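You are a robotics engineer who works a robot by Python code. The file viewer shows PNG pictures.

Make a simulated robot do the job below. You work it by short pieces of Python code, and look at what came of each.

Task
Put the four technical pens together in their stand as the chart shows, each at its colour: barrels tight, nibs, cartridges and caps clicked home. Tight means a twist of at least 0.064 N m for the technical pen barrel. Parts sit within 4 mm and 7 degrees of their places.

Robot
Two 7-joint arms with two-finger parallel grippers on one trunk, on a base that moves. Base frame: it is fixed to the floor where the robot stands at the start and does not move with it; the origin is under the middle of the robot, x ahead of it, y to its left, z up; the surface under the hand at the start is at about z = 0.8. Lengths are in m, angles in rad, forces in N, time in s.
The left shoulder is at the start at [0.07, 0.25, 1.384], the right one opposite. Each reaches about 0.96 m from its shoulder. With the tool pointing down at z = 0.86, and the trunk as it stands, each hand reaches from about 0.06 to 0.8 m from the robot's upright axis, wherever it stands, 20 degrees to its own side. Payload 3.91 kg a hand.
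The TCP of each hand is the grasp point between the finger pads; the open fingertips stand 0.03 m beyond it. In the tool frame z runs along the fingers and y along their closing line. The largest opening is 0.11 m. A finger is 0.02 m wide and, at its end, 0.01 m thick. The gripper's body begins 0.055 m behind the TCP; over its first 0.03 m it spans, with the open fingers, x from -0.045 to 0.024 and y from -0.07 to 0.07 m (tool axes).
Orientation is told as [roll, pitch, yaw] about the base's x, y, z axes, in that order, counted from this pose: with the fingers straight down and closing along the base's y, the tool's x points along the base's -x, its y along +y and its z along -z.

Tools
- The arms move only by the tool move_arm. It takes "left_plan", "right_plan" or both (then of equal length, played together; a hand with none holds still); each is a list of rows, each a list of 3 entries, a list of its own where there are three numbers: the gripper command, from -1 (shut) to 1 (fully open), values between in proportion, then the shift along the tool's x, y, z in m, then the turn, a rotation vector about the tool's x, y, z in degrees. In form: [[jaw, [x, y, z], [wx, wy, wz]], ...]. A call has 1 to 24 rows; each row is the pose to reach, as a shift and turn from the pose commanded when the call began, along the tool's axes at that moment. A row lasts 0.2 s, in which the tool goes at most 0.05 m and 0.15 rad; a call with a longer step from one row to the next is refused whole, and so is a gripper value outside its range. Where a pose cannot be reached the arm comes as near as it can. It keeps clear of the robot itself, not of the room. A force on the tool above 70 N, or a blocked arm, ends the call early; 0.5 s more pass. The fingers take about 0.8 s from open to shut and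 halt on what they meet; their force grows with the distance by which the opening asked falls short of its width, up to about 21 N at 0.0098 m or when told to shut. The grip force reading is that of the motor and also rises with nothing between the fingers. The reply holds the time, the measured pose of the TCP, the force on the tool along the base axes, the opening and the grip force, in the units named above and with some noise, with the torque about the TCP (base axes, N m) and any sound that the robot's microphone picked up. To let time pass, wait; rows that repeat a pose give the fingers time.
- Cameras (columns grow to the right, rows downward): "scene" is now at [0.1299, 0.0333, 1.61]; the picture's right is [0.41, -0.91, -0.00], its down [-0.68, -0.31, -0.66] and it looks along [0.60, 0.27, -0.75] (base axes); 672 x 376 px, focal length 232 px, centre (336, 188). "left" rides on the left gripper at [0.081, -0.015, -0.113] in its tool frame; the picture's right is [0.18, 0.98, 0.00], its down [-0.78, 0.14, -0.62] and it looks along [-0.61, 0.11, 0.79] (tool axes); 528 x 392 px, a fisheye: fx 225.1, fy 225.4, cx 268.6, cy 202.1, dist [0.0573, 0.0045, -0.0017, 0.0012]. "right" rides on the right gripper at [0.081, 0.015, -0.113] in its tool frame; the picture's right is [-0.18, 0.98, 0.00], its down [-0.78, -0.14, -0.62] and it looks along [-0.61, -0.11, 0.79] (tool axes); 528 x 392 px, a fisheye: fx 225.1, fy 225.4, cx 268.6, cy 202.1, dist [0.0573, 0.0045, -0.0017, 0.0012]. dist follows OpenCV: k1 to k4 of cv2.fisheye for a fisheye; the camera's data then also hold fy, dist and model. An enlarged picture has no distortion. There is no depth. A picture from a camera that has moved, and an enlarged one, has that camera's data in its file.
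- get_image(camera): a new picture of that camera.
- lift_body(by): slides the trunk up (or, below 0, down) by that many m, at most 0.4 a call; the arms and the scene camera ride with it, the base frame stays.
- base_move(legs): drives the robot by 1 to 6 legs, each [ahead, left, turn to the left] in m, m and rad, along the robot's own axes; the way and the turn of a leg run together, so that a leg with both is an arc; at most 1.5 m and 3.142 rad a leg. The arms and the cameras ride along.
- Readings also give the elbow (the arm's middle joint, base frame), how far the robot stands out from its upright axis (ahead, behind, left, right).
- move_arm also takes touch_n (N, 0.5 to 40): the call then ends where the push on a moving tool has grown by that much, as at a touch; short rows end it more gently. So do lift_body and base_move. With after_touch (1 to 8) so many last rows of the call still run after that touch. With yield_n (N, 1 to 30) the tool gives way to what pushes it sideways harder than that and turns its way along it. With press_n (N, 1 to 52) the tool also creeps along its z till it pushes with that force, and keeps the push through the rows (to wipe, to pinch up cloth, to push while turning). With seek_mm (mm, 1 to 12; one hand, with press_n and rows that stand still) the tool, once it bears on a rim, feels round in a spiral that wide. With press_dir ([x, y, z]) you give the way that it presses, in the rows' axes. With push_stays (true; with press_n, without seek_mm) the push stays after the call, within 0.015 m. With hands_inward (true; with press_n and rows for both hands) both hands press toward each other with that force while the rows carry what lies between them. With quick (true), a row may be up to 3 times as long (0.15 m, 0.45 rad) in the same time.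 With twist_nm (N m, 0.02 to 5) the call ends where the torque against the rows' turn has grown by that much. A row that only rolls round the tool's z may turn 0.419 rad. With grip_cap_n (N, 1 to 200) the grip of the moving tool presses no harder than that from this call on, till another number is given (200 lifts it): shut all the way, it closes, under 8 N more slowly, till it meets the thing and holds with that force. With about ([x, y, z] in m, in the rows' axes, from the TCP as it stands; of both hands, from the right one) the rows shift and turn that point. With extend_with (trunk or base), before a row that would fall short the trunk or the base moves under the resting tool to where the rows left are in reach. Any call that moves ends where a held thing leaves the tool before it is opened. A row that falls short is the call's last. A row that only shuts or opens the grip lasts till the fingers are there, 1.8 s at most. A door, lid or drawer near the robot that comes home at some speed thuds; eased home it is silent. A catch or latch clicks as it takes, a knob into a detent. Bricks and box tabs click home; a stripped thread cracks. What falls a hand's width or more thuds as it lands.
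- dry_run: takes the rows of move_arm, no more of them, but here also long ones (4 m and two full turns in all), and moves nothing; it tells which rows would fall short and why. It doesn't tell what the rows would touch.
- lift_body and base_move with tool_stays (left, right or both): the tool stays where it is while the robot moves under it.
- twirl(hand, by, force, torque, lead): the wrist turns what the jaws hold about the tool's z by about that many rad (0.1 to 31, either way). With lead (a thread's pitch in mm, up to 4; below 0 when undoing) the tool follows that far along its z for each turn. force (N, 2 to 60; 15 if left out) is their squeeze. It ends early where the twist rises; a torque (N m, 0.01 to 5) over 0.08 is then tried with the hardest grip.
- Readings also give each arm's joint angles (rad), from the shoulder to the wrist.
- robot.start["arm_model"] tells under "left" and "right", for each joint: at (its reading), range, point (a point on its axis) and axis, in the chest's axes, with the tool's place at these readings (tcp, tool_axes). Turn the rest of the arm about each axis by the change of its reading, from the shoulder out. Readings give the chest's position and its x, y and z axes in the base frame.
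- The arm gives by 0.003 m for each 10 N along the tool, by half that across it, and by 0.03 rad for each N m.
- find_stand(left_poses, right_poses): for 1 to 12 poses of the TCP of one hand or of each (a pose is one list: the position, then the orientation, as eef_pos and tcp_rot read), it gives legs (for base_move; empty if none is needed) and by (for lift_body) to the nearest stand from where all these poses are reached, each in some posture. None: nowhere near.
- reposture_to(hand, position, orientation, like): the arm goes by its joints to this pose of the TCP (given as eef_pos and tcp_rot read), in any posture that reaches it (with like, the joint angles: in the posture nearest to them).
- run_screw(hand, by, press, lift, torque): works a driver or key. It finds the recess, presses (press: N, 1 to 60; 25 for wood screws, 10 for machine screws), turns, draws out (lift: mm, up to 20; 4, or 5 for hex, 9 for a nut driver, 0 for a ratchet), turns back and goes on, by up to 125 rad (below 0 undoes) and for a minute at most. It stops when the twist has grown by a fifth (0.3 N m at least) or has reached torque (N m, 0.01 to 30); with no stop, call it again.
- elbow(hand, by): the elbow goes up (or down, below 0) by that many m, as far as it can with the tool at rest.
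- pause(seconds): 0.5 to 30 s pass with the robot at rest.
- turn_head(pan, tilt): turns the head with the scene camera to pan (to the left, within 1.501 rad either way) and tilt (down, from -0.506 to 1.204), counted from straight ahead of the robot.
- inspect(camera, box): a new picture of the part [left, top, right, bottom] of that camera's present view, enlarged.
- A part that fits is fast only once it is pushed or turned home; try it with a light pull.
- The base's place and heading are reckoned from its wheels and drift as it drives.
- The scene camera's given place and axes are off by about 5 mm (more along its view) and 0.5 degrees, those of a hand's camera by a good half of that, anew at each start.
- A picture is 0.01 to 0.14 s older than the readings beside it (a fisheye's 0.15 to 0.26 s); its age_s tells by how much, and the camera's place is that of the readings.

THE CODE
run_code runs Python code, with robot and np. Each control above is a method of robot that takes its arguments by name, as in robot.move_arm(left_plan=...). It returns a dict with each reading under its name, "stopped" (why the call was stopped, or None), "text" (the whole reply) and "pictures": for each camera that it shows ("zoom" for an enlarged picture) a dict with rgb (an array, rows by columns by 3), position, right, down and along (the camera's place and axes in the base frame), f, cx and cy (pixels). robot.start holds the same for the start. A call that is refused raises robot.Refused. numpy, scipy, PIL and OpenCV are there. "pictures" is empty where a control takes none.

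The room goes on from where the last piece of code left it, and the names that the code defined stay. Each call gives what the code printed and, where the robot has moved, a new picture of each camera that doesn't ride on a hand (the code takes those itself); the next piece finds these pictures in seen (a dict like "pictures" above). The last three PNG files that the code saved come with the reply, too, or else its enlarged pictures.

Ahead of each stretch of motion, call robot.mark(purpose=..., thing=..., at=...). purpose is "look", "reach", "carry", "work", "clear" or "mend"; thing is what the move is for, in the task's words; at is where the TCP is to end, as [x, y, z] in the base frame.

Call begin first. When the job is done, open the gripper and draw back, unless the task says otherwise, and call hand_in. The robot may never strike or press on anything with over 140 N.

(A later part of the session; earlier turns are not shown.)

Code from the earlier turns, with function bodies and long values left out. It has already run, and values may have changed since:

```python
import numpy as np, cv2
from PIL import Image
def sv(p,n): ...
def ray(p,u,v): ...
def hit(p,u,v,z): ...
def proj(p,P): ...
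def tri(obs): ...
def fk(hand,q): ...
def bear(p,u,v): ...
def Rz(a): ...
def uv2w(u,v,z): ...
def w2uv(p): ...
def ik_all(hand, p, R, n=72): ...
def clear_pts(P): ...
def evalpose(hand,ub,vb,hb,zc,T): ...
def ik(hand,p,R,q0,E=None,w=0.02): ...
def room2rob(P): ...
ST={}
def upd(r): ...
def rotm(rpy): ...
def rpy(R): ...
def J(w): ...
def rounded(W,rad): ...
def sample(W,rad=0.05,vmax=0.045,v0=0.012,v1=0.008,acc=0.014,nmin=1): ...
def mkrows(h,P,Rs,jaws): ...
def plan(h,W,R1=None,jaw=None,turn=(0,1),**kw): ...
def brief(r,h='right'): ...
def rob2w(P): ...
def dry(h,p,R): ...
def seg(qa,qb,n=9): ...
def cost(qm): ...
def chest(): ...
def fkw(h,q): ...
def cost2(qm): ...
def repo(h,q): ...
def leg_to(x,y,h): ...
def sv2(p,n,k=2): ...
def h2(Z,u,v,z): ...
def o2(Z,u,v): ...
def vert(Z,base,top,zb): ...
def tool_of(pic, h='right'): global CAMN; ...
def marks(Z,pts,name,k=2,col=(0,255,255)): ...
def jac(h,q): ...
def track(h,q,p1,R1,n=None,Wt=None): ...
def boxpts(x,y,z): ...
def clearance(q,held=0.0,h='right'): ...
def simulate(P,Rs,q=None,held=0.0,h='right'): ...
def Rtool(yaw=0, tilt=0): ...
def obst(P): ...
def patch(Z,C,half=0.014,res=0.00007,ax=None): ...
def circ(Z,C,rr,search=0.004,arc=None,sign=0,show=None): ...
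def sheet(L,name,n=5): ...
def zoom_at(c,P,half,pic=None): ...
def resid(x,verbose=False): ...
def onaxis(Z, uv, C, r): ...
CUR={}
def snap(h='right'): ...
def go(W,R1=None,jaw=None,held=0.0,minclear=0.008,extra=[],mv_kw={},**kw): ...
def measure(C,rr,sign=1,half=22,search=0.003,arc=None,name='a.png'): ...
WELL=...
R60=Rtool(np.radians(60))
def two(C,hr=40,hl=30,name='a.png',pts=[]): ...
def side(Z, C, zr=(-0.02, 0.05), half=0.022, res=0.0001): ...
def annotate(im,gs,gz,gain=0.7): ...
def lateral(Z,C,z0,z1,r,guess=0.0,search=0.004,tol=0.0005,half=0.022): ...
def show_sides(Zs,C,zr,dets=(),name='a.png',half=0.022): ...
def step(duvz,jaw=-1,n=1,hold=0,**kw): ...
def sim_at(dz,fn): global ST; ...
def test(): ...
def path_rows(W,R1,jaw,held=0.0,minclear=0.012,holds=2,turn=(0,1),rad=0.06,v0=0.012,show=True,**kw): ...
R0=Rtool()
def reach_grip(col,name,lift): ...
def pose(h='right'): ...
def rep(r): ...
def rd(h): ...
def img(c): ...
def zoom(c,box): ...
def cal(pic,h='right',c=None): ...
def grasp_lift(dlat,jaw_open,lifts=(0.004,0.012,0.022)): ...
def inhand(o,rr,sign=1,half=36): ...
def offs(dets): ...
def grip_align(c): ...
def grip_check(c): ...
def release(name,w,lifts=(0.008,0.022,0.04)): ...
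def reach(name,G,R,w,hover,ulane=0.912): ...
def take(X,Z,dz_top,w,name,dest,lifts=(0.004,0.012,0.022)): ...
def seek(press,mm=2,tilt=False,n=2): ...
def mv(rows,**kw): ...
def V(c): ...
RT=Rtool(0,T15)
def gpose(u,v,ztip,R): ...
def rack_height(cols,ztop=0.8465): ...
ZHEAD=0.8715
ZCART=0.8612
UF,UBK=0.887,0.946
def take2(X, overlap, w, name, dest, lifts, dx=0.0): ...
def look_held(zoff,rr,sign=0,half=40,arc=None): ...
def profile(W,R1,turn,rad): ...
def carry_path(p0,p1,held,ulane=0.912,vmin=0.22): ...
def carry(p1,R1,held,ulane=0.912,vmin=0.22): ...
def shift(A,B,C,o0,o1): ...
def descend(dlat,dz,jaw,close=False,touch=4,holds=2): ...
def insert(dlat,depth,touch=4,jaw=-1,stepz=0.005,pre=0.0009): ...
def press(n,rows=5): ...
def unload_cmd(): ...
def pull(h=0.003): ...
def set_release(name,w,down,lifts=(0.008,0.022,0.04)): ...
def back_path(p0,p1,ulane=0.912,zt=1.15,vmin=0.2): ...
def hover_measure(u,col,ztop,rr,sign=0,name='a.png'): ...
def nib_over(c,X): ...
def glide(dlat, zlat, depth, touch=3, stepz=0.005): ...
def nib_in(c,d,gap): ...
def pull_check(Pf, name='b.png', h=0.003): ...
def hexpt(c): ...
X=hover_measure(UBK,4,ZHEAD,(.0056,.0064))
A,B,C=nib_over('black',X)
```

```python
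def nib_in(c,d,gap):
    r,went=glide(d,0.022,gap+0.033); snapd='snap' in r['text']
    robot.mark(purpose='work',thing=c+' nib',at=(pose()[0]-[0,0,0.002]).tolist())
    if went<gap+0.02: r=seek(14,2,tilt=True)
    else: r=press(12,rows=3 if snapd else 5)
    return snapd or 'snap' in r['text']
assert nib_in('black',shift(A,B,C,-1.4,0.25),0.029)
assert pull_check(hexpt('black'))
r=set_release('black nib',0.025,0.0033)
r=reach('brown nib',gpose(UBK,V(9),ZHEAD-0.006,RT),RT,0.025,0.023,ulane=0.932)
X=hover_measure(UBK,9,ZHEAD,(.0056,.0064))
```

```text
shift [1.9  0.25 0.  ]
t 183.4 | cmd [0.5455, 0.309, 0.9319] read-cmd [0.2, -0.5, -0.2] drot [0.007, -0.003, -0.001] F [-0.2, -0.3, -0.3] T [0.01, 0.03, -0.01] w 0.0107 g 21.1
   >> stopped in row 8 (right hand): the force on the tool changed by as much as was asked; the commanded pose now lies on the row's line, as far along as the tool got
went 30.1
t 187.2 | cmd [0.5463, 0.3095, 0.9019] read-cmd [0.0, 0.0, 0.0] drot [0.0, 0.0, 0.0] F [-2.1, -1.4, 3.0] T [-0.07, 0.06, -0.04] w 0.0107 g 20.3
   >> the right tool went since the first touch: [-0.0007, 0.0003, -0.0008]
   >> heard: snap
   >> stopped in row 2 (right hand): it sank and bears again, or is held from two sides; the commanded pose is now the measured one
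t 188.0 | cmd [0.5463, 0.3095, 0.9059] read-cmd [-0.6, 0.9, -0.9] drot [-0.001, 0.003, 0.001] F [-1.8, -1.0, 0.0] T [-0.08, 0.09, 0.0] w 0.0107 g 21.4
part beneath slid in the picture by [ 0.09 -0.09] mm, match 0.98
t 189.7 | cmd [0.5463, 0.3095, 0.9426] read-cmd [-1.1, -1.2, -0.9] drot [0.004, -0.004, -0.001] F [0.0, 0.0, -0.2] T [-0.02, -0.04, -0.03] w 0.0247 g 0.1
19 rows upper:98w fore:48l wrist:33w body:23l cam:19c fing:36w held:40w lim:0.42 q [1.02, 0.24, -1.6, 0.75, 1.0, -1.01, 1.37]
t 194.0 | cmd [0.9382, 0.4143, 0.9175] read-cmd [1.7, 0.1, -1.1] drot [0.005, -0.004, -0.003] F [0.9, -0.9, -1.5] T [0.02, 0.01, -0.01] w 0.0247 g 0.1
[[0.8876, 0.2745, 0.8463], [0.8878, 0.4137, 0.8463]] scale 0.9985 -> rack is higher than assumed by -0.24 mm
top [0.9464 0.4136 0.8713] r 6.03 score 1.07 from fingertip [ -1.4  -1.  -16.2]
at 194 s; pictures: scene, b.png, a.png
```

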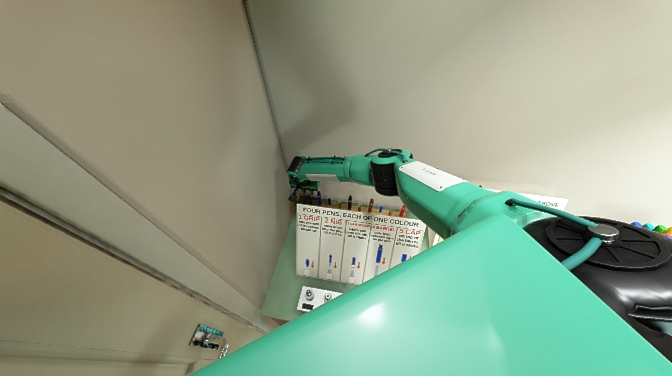

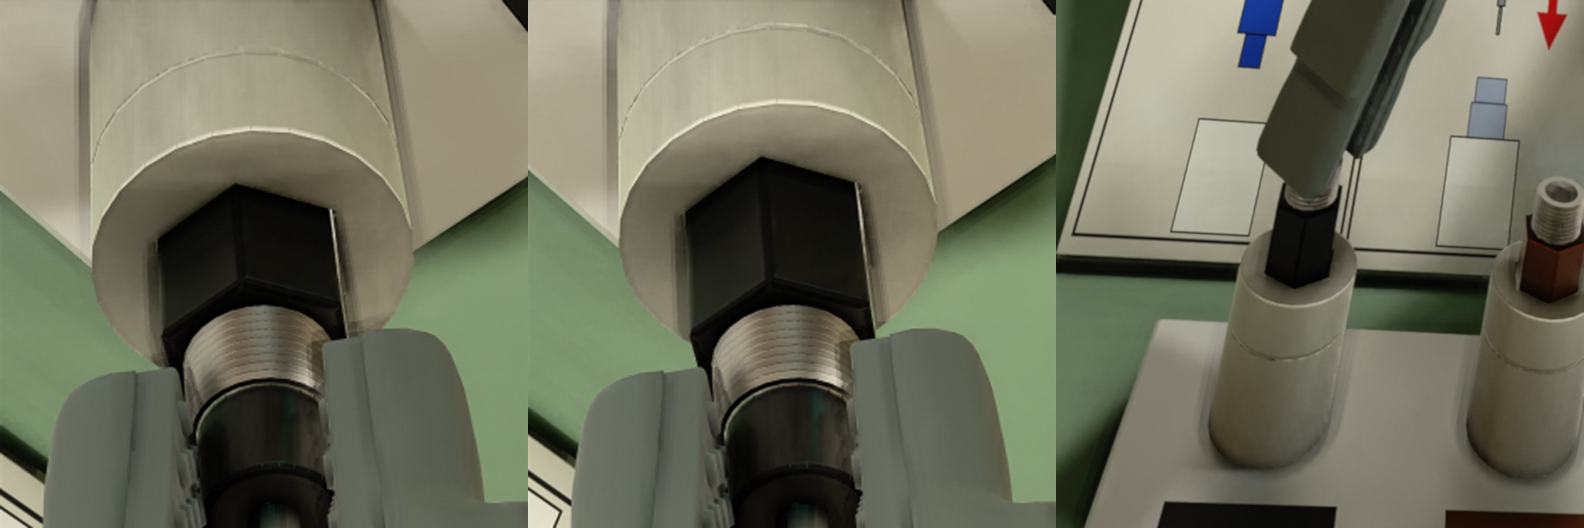

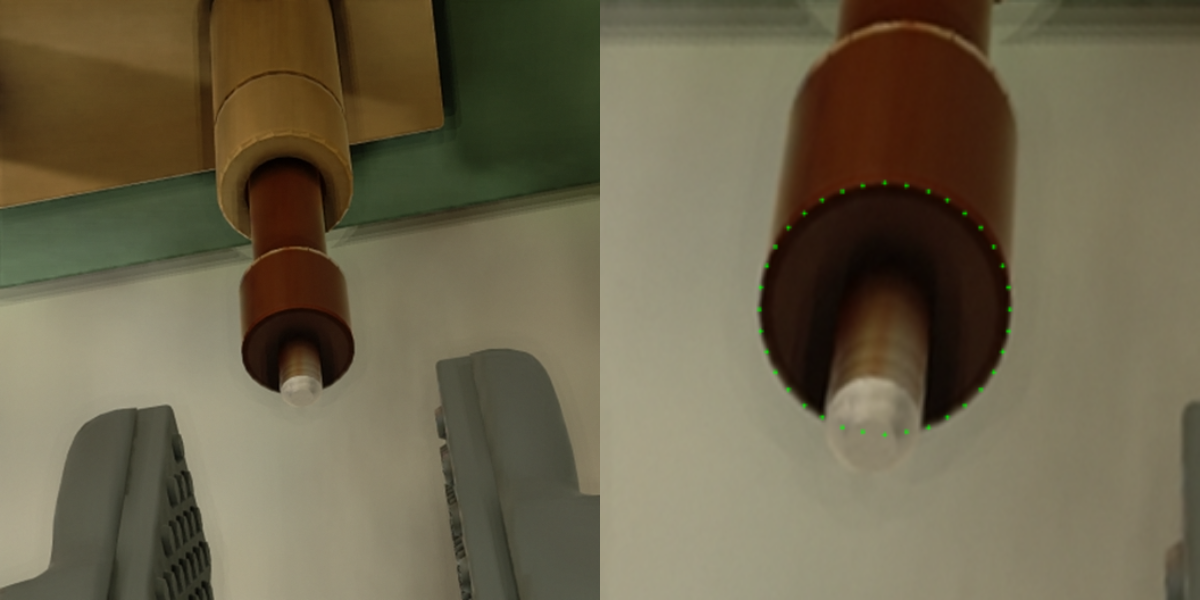

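```python
A,B,C=nib_over('brown',X)
```

```text
t 195.6 | cmd [0.9368, 0.4133, 0.8953] read-cmd [-1.0, 0.3, -0.7] drot [0.005, -0.002, -0.002] F [-0.4, -0.2, -0.5] T [0.02, 0.0, 0.0] w 0.0247 g 0.1
t 197.2 | cmd [0.9368, 0.4133, 0.9393] read-cmd [-0.7, 0.9, -0.1] drot [0.005, -0.002, -0.002] F [0.1, -0.3, 0.0] T [-0.03, 0.01, 0.03] w 0.0109 g 20.8
held top from fingertip [ 1.52 -0.2   6.  ] r 5.69
20 rows upper:91w fore:48l wrist:37w body:23l cam:21c fing:39w held:29c lim:0.25 q [0.9, 0.59, -2.01, 2.13, 0.35, -1.25, 1.48]
t 201.6 | cmd [0.5436, 0.2428, 0.962] read-cmd [0.2, 0.2, 0.4] drot [-0.001, -0.002, 0.002] F [1.0, -0.1, -0.4] T [-0.03, 0.02, -0.02] w 0.0109 g 20.7
at 202 s; pictures: scene, a.png, b.png, c.png
```

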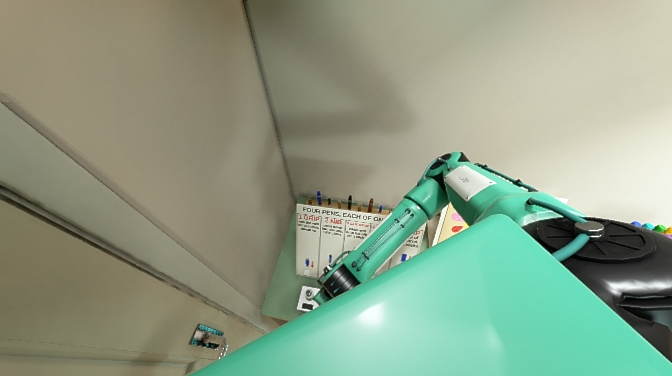

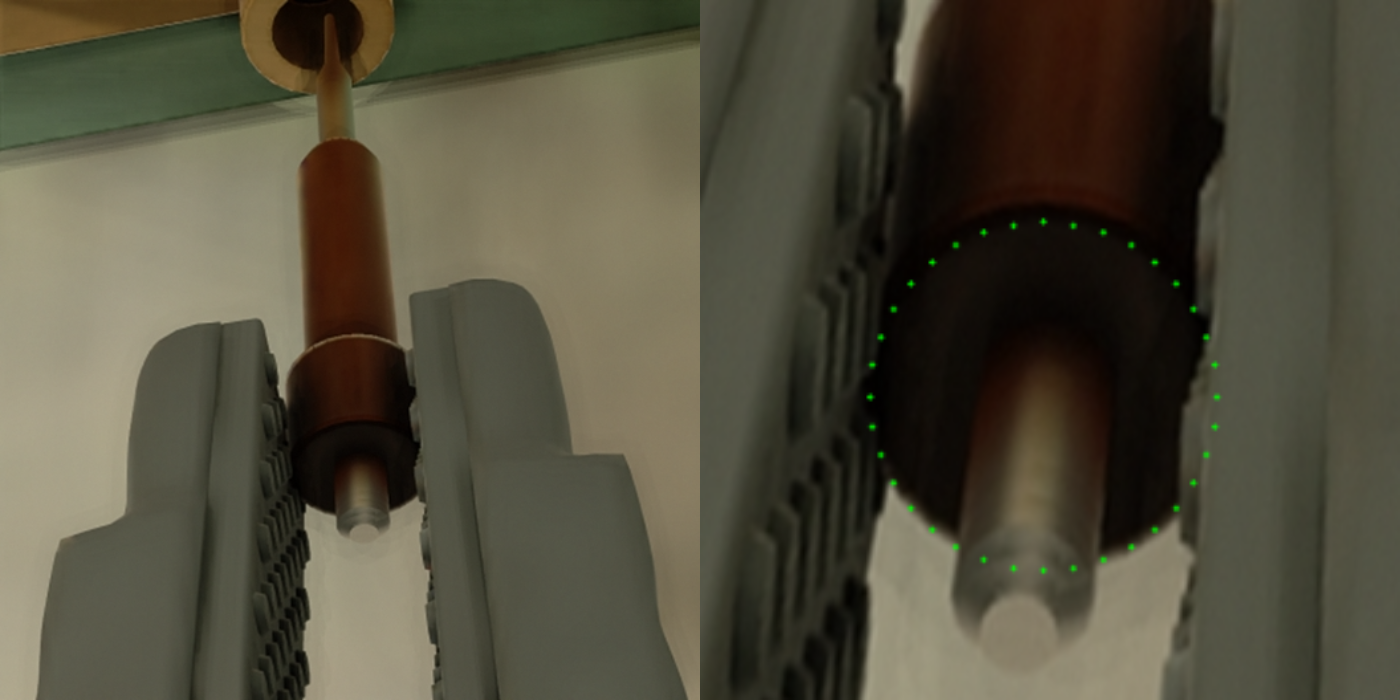

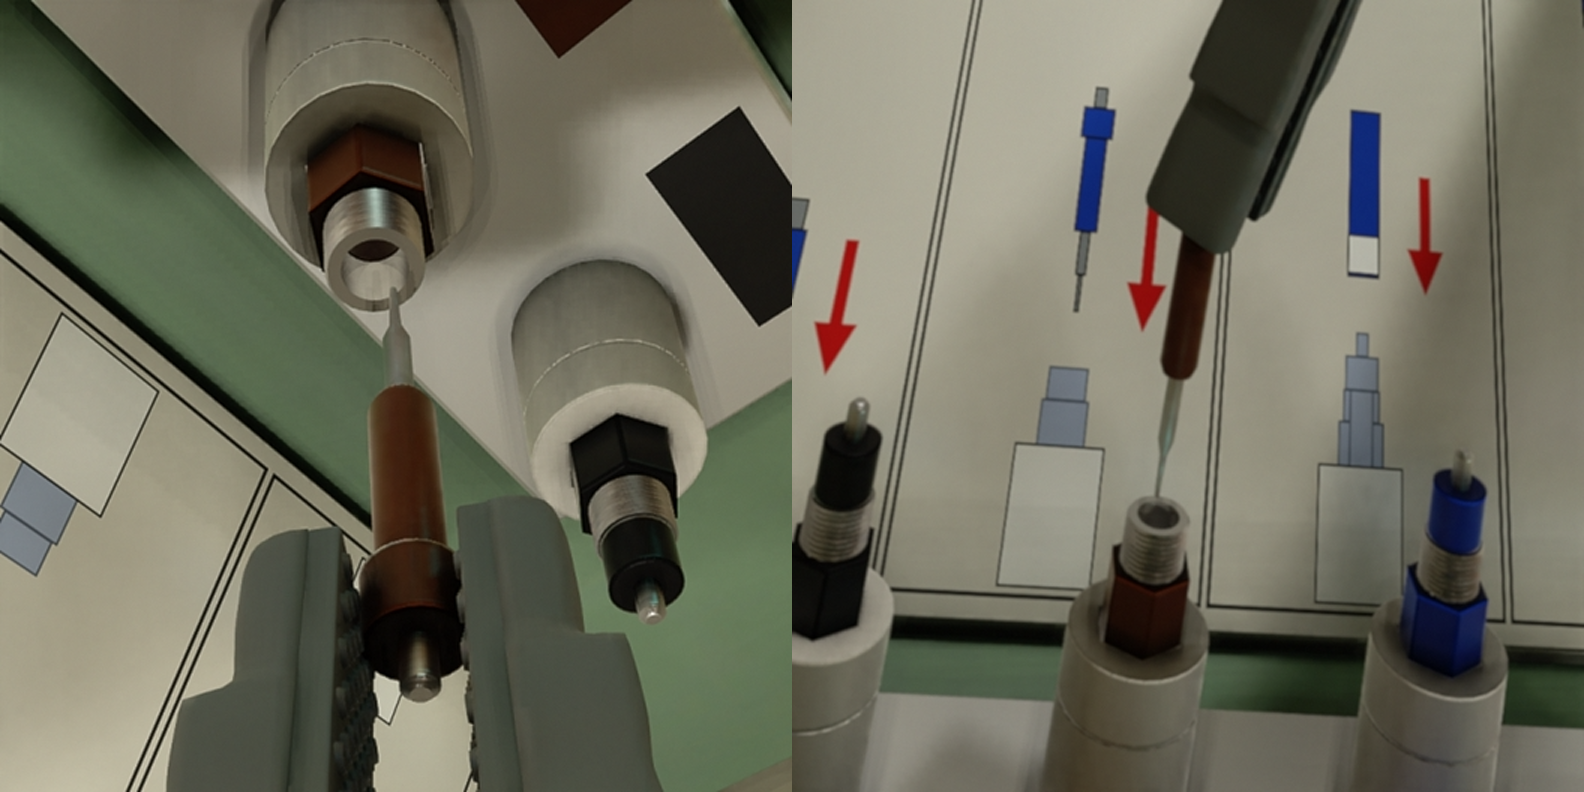

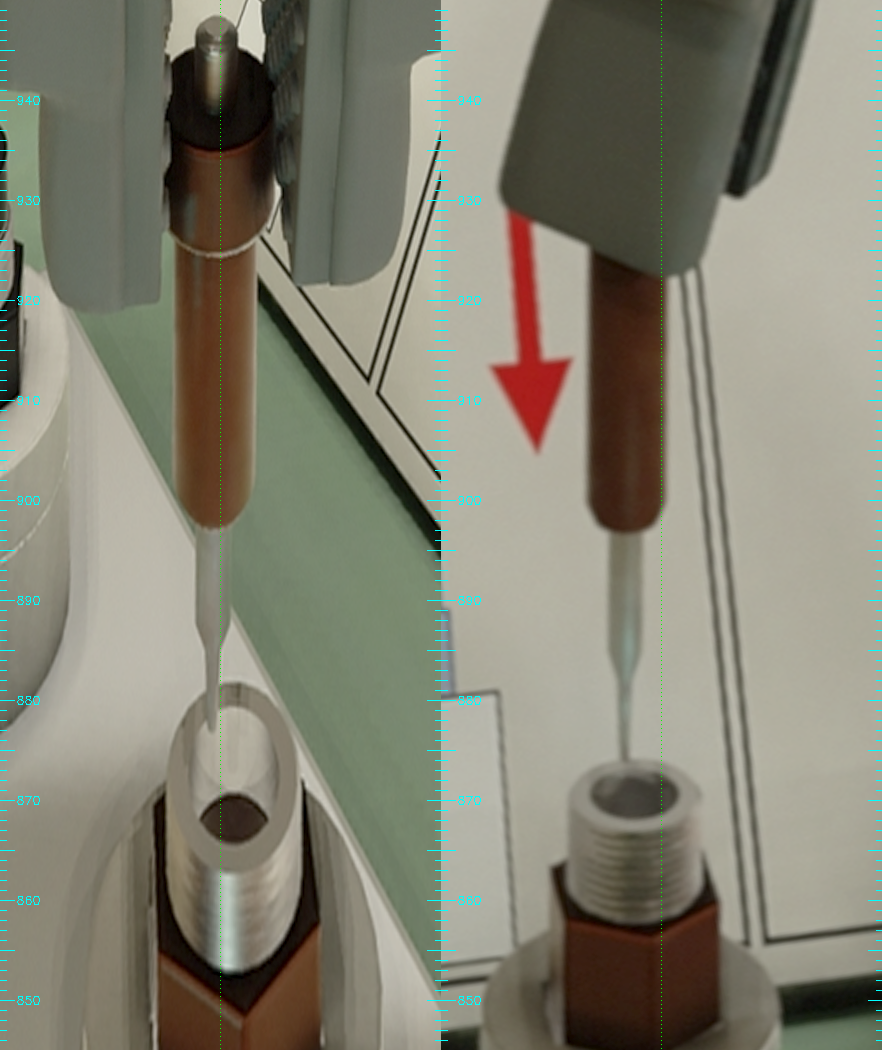

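```python
assert nib_in('brown',shift(A,B,C,-1.7,-0.85),0.0275)
assert pull_check(hexpt('brown'))
r=set_release('brown nib',0.025,0.0033)
r=reach('red cartridge',gpose(UF,V(2),ZCART-0.016,R0),R0,0.025,0.029)
X=hover_measure(UF,2,ZCART,(.0056,.0063))
```

```text
shift [ 1.29 -1.12  0.  ]
t 205.0 | cmd [0.5449, 0.2417, 0.9032] read-cmd [0.5, -0.6, 0.4] drot [0.002, -0.001, 0.003] F [-0.2, -0.4, -0.9] T [0.01, 0.04, 0.04] w 0.0109 g 20.5
   >> heard: snap
   >> stopped in row 13 (right hand): the force on the tool changed by as much as was asked; the commanded pose now lies on the row's line, as far along as the tool got
went 58.8
t 205.7 | cmd [0.5449, 0.2417, 0.903] read-cmd [-0.0, 0.2, 0.4] drot [0.005, -0.004, 0.001] F [-1.9, -0.9, 11.8] T [0.07, -0.03, -0.01] w 0.0109 g 21.4
sank 0.2 mean F [-0.57, -0.73, 9.0]
t 206.6 | cmd [0.5449, 0.2417, 0.9074] read-cmd [0.2, -0.3, -1.2] drot [0.001, -0.001, 0.003] F [-0.1, 0.9, -0.6] T [0.04, 0.05, 0.02] w 0.0109 g 20.8
part beneath slid in the picture by [0. 0.] mm, match 0.99
t 208.3 | cmd [0.5449, 0.2417, 0.9441] read-cmd [0.1, 0.2, -0.4] drot [-0.0, -0.001, 0.003] F [0.2, -0.3, -0.4] T [-0.03, 0.03, -0.02] w 0.0246 g 0.1
20 rows upper:112w fore:30w wrist:32w body:35w cam:13c fing:46c held:49c lim:0.20 q [0.95, 0.98, -1.76, 1.45, 1.23, -0.85, 1.27]
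t 213.4 | cmd [0.887, 0.0923, 0.9042] read-cmd [-0.9, -0.1, -0.4] drot [0.001, 0.0, 0.001] F [-0.6, -0.5, -0.1] T [-0.01, 0.01, 0.02] w 0.0246 g 0.0
[[0.8867, 0.0459, 0.8463], [0.8866, 0.1851, 0.8463]] scale 0.9981 -> rack is higher than assumed by -0.32 mm
top [0.8862 0.0925 0.8609] r 6.01 score 0.77 from fingertip [  0.1   0.3 -12.9]
at 213 s; pictures: scene, b.png, a.png
```

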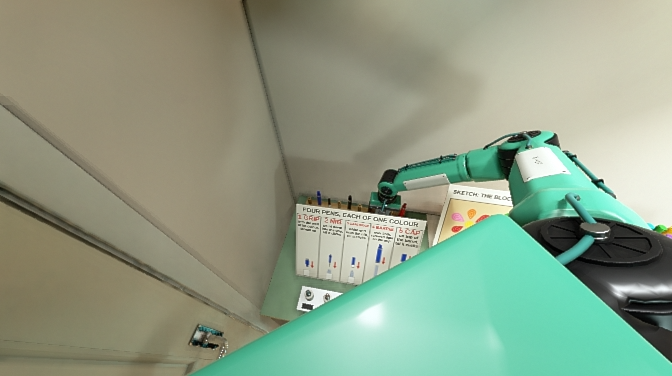

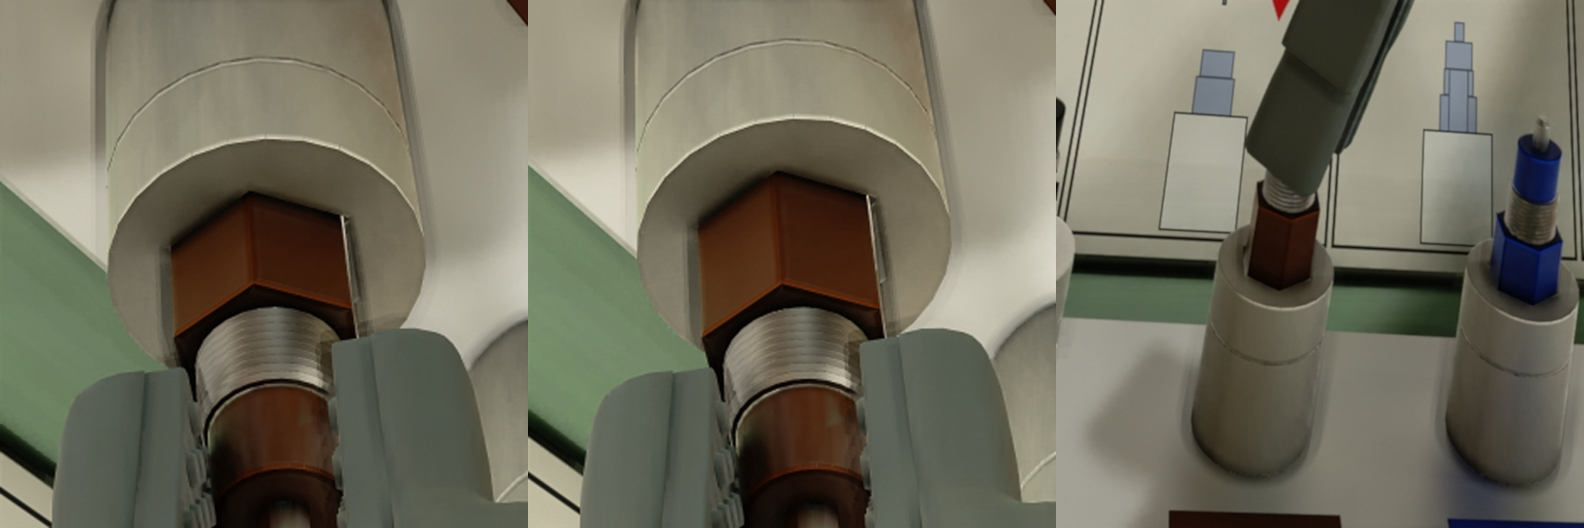

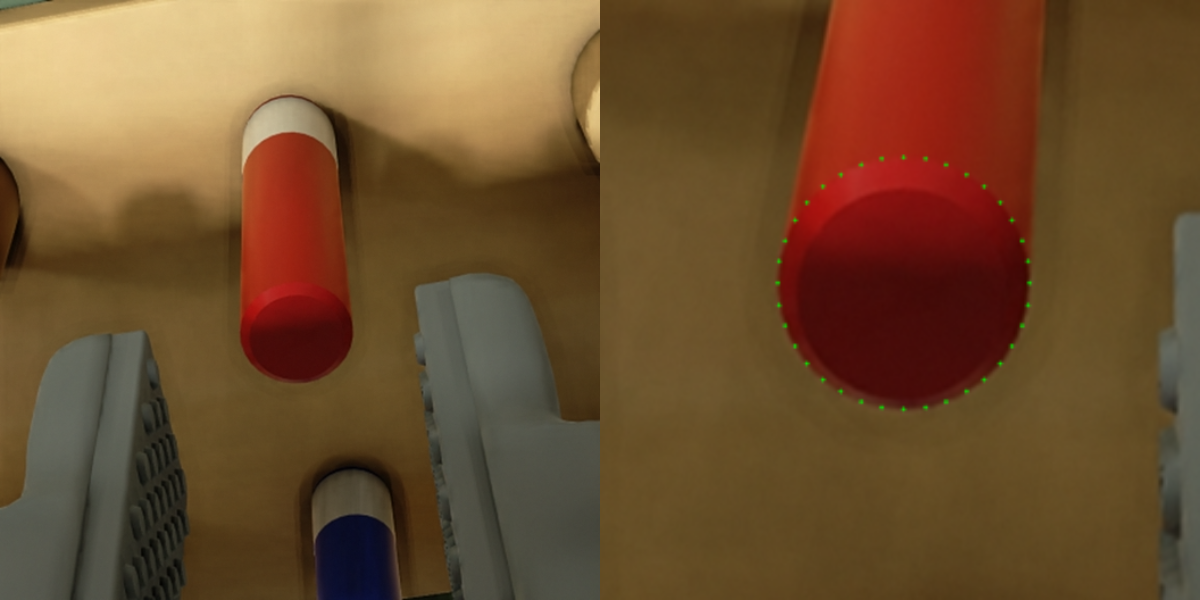

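```python
def cart_over(c,X,R1,ulane,ov=0.019):
    r=take2(X,ov,0.025,c+' cartridge',gpose(*WELL[c],0.880+0.054-ov,R1),(0.004,0.012,0.022)); assert 0.0098<r['right_gripper_width']<0.0125
    look_held(ov,(.0056,.0064),half=46)
    r=carry(gpose(*(WELL[c]+[0.0005,-0.0003]),0.892+0.054-ov,R1),R1,0.03+0.054-ov,ulane=ulane)
    C=uv2w(*WELL[c],0.88); A,B=two(C+[0,0,0.02],48,36,'b.png'); show_sides((A,B),C,(-0.025,0.055),half=0.02,name='c.png'); return A,B,C
A,B,C=cart_over('red',X,R60,0.914)
```

```text
t 215.3 | cmd [0.8871, 0.0926, 0.8723] read-cmd [-0.8, 0.9, -0.3] drot [0.001, 0.002, 0.001] F [0.0, 0.2, -0.1] T [0.0, 0.02, 0.01] w 0.0246 g 0.0
t 216.7 | cmd [0.8871, 0.0926, 0.8943] read-cmd [0.3, 0.9, -1.8] drot [0.001, 0.002, 0.001] F [-0.7, -0.3, 0.7] T [0.0, -0.03, -0.01] w 0.0105 g 20.8
held top from fingertip [ 0.81 -0.3  19.  ] r 5.91
20 rows upper:108w fore:28w wrist:30w body:33w cam:20c fing:64c held:24c lim:0.18 q [0.86, 0.84, -2.05, 2.21, 0.51, -1.2, 1.31]
t 221.2 | cmd [0.5485, 0.1172, 0.957] read-cmd [0.4, 0.4, -1.3] drot [0.003, 0.002, 0.001] F [-0.1, 0.4, 0.2] T [-0.02, -0.01, -0.01] w 0.0105 g 21.0
at 221 s; pictures: scene, a.png, b.png, c.png
```

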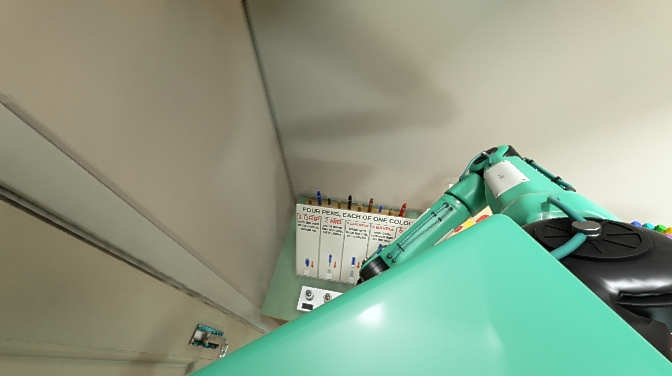

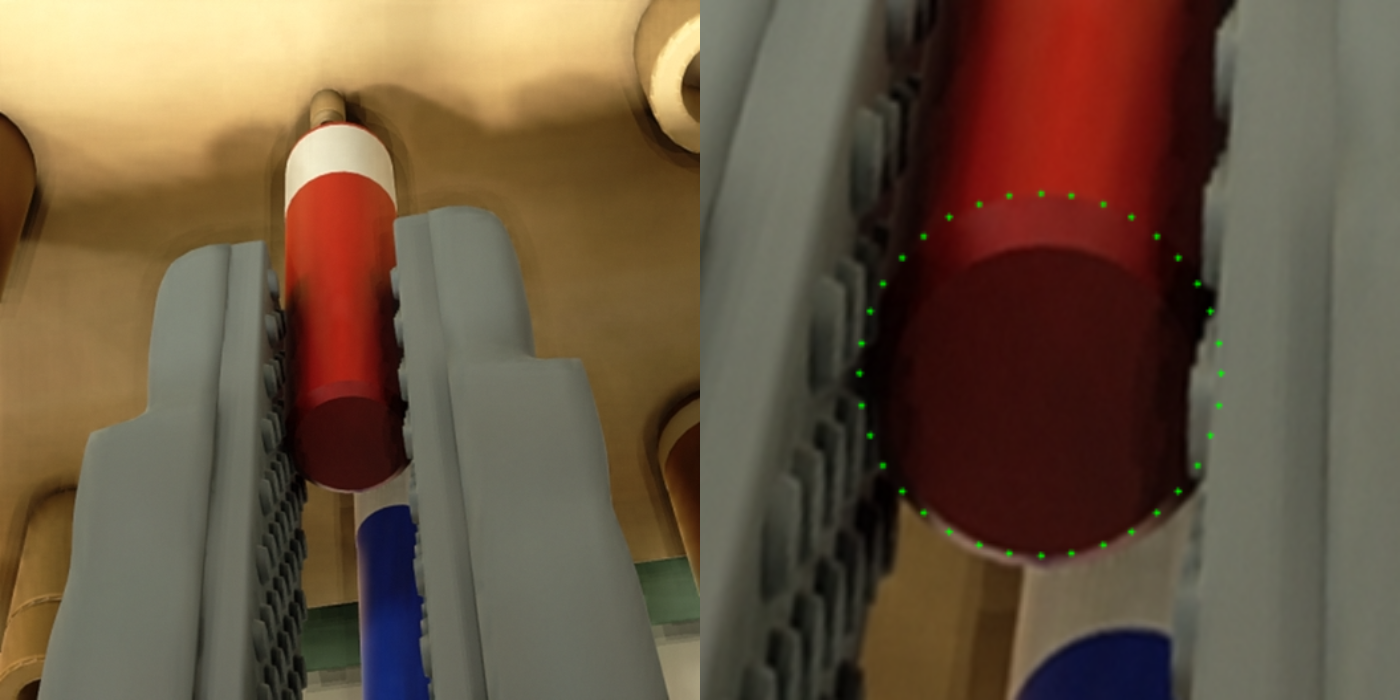

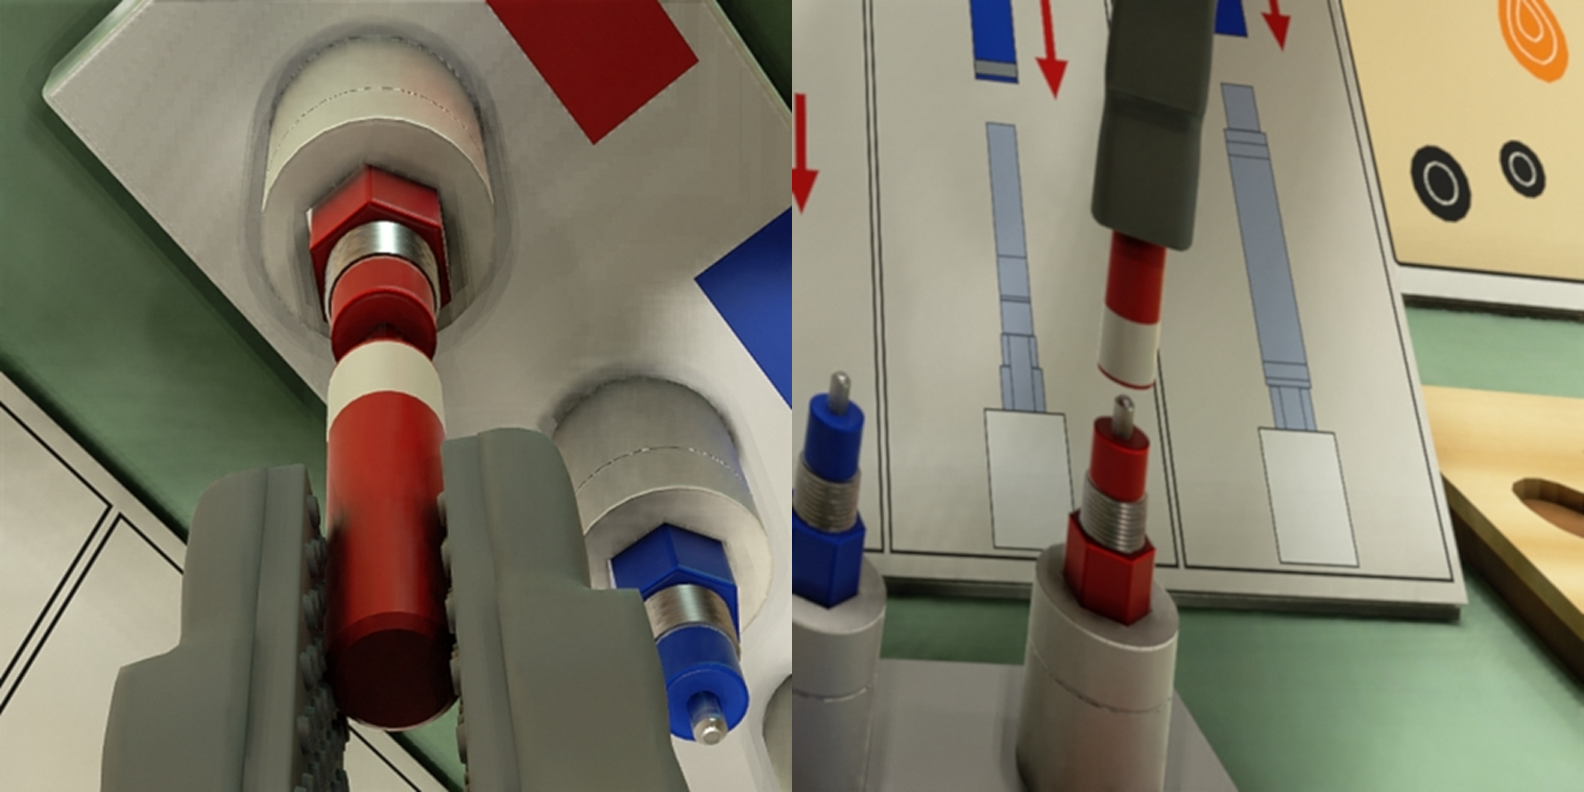

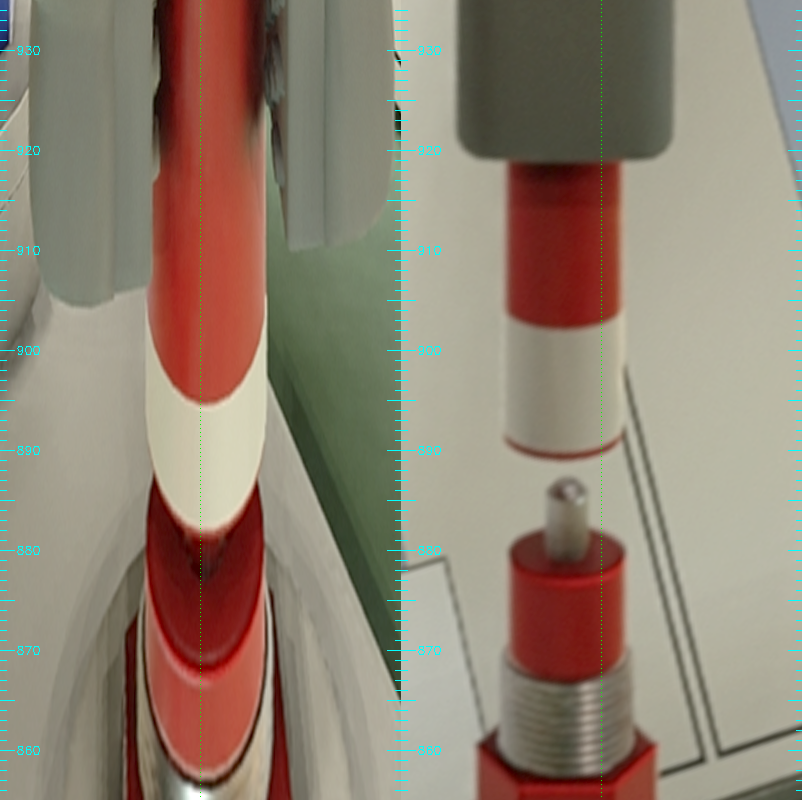

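```python
def cart_on(c,d,gap,tilt=False):
    if np.linalg.norm(d)<0.0003: d=d*0
    r,went=glide(d,0.003,gap+0.003,stepz=0.0015 if np.linalg.norm(d)>0.0006 else 0.003); snapd='snap' in r['text']
    robot.mark(purpose='work',thing=c+' cartridge',at=(pose()[0]-[0,0,0.002]).tolist())
    if went<gap-0.004 and not snapd: r=seek(16,2,tilt=True)
    else: r=press(12 if snapd else 18,rows=3 if snapd else 5)
    return snapd or 'snap' in r['text']
ok=cart_on('red',shift(A,B,C,0.1,-0.35),0.0115); print(ok)
A,B=two(C+[0,0,0.005],36,30,'b.png'); show_sides((A,B),C,(-0.03,0.035),half=0.02)
```

```text
shift [-0.3  -0.23  0.  ]
t 222.6 | cmd [0.5482, 0.117, 0.9502] read-cmd [-1.9, 0.9, -1.3] drot [0.003, 0.002, 0.001] F [-0.6, 0.1, -0.9] T [-0.02, 0.02, -0.01] w 0.0105 g 21.1
   >> stopped in row 4 (right hand): the force on the tool changed by as much as was asked; the commanded pose now lies on the row's line, as far along as the tool got
went 6.8
t 226.7 | cmd [0.55, 0.1179, 0.9438] read-cmd [0.0, 0.0, 0.0] drot [0.0, 0.0, 0.0] F [-0.4, -0.9, 2.3] T [-0.04, 0.08, 0.01] w 0.0105 g 21.5
   >> the right tool went since the first touch: [0.0017, 0.0002, -0.0034]
   >> heard: snap
   >> stopped in row 2 (right hand): it sank and bears again, or is held from two sides; the commanded pose is now the measured one
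True
at 227 s; pictures: scene, b.png, a.png
```

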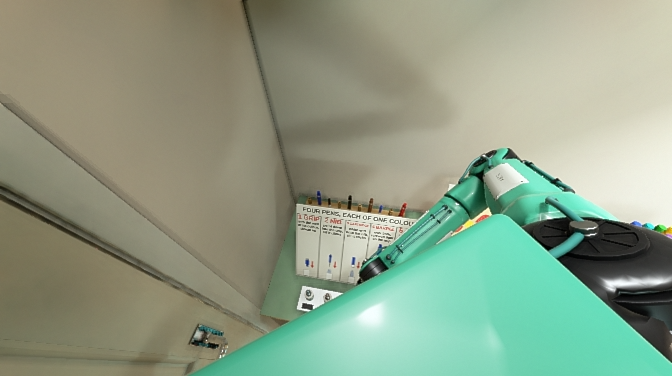

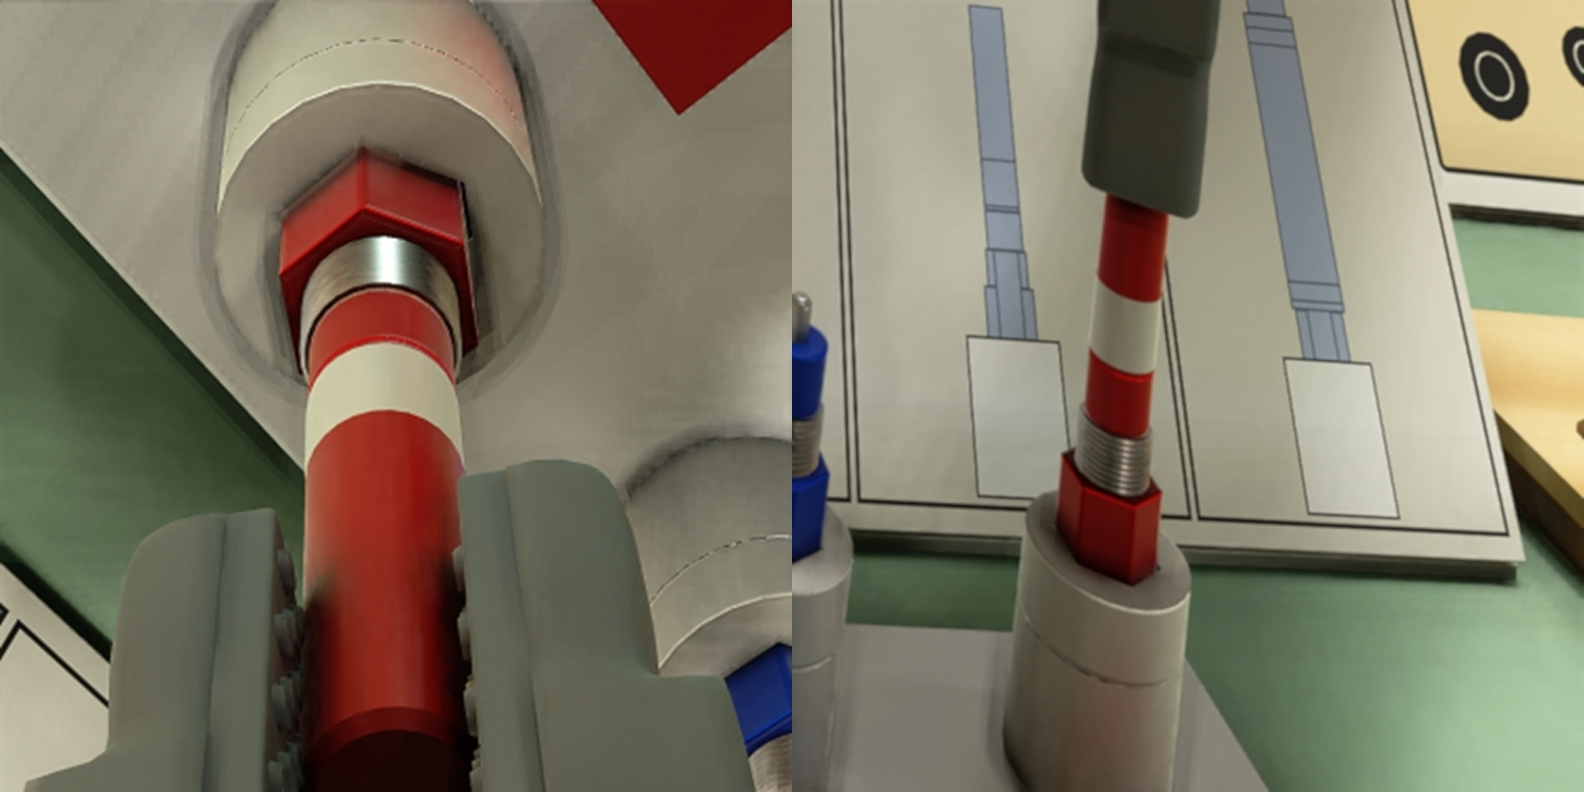

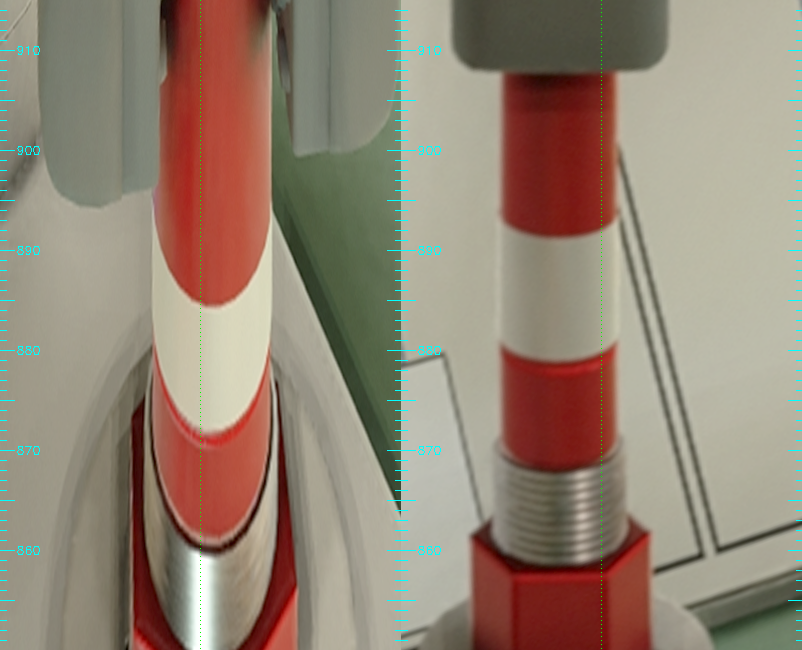

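```python
def back_path(p0,p1,ulane=0.912,zt=1.15,vmin=0.2):
    a,b=w2uv(p0),w2uv(p1); vm=max(a[1]+0.35*(b[1]-a[1]),min(vmin,a[1]+0.08)); f=lambda t:vm+t*(b[1]-vm)
    W=[(a[0]+0.004,a[1],a[2]+0.025),(0.70,vm,zt),(0.83,f(0.55),zt),(ulane,f(0.96),zt-0.095),(ulane,b[1],max(b[2]+0.02,0.925)),b]
    return [uv2w(*w) for w in W]
assert pull_check(hexpt('red'))
r=set_release('red cartridge',0.025,0.0033)
r=reach('brown cartridge',gpose(UF,V(7),ZCART-0.019,R0),R0,0.025,0.029,ulane=0.914)
X=hover_measure(UF,7,ZCART,(.0056,.0063))
```

```text
t 228.2 | cmd [0.55, 0.1179, 0.9478] read-cmd [0.2, -0.8, -1.2] drot [0.001, -0.0, 0.0] F [-1.2, -0.1, -0.5] T [0.01, 0.08, 0.0] w 0.0105 g 20.8
part beneath slid in the picture by [ 0.   -0.11] mm, match 0.88
t 229.9 | cmd [0.55, 0.1179, 0.9845] read-cmd [0.6, -1.2, 0.1] drot [0.001, -0.0, 0.0] F [-0.2, 1.0, 0.6] T [0.03, -0.03, -0.02] w 0.0246 g 0.1
19 rows upper:95w fore:27w wrist:28w body:31w cam:16c fing:45c held:48c lim:0.15 q [1.01, 0.48, -1.68, 1.05, 1.28, -1.02, 1.32]
t 234.2 | cmd [0.887, 0.3223, 0.9012] read-cmd [0.0, -0.3, -0.1] drot [-0.001, 0.004, 0.002] F [0.3, -0.7, 0.0] T [0.0, -0.01, 0.0] w 0.0246 g 0.0
[[0.8864, 0.2743, 0.8463], [0.8861, 0.4128, 0.8463]] scale 0.9933 -> rack is higher than assumed by -1.11 mm
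top [0.8863 0.3206 0.8601] r 6.01 score 0.62 from fingertip [ -0.6  -1.3 -11. ]
at 234 s; pictures: scene, b.png, a.png
```

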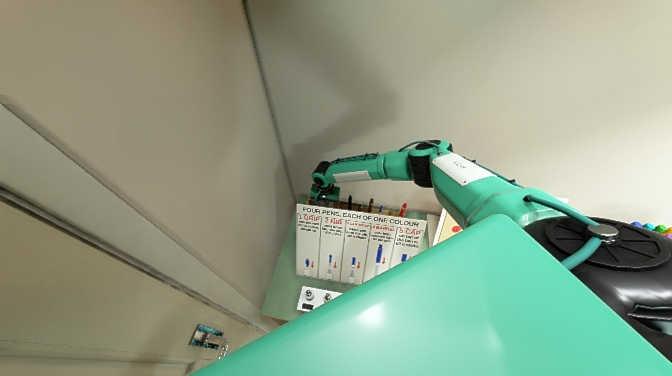

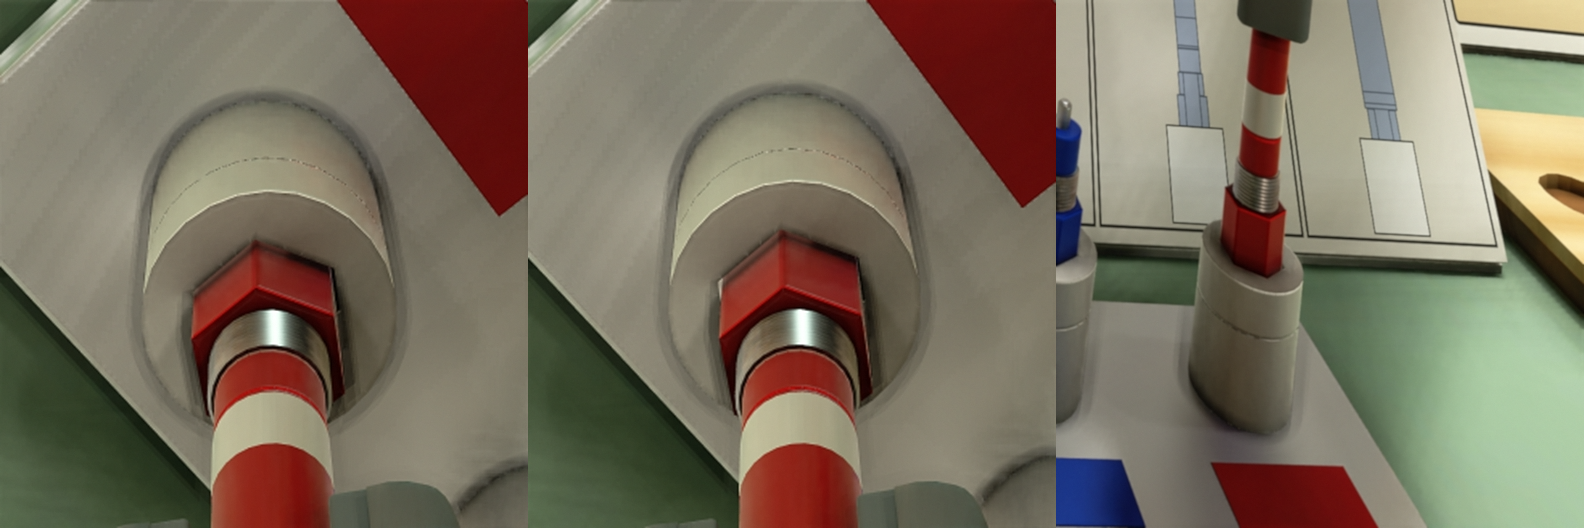

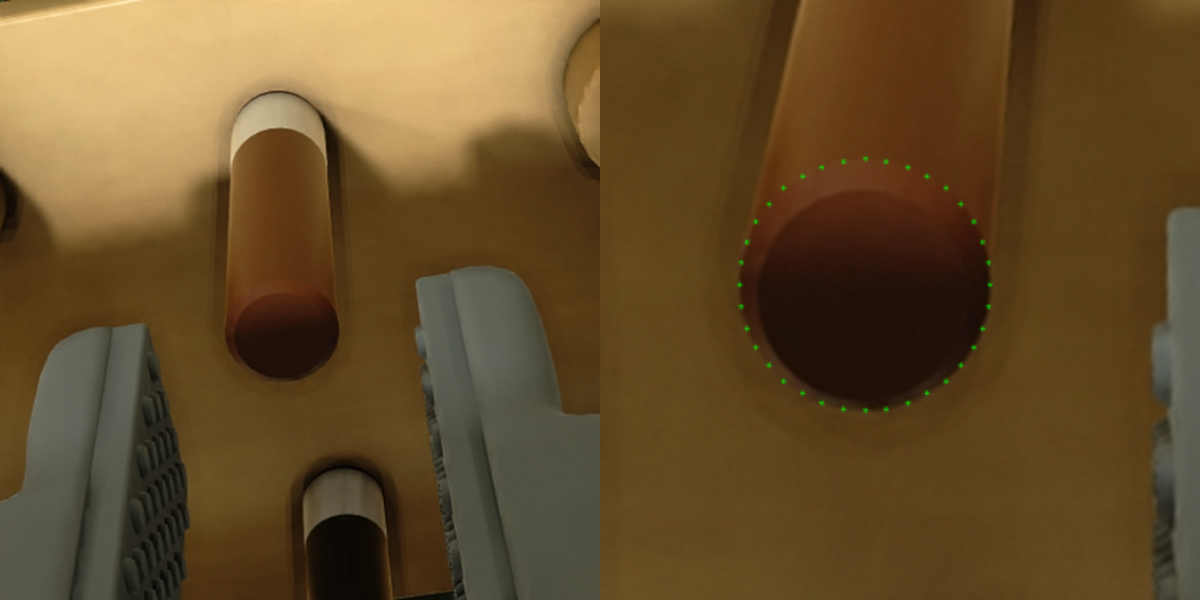

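```python
A,B,C=cart_over('brown',X,R60,0.914)
```

```text
t 236.1 | cmd [0.8864, 0.321, 0.8712] read-cmd [0.6, 0.1, -1.6] drot [-0.003, 0.004, 0.002] F [0.2, 0.5, 0.0] T [0.0, -0.02, -0.03] w 0.0246 g 0.0
t 237.6 | cmd [0.8864, 0.321, 0.8932] read-cmd [-0.5, -0.7, -1.5] drot [0.001, -0.005, 0.002] F [-0.5, -0.8, 0.3] T [-0.01, -0.01, 0.02] w 0.0106 g 21.0
held top from fingertip [ 1.01 -0.17 19.  ] r 6.02
19 rows upper:91w fore:29w wrist:31w body:34w cam:18c fing:66c held:28c lim:0.36 q [0.99, 0.52, -2.0, 2.02, 0.76, -1.23, 1.34]
t 241.9 | cmd [0.5485, 0.2492, 0.957] read-cmd [0.0, -0.4, -2.5] drot [0.0, 0.001, -0.002] F [0.1, -0.5, 0.4] T [0.01, 0.01, 0.0] w 0.0106 g 21.6
at 242 s; pictures: scene, a.png, b.png, c.png
```

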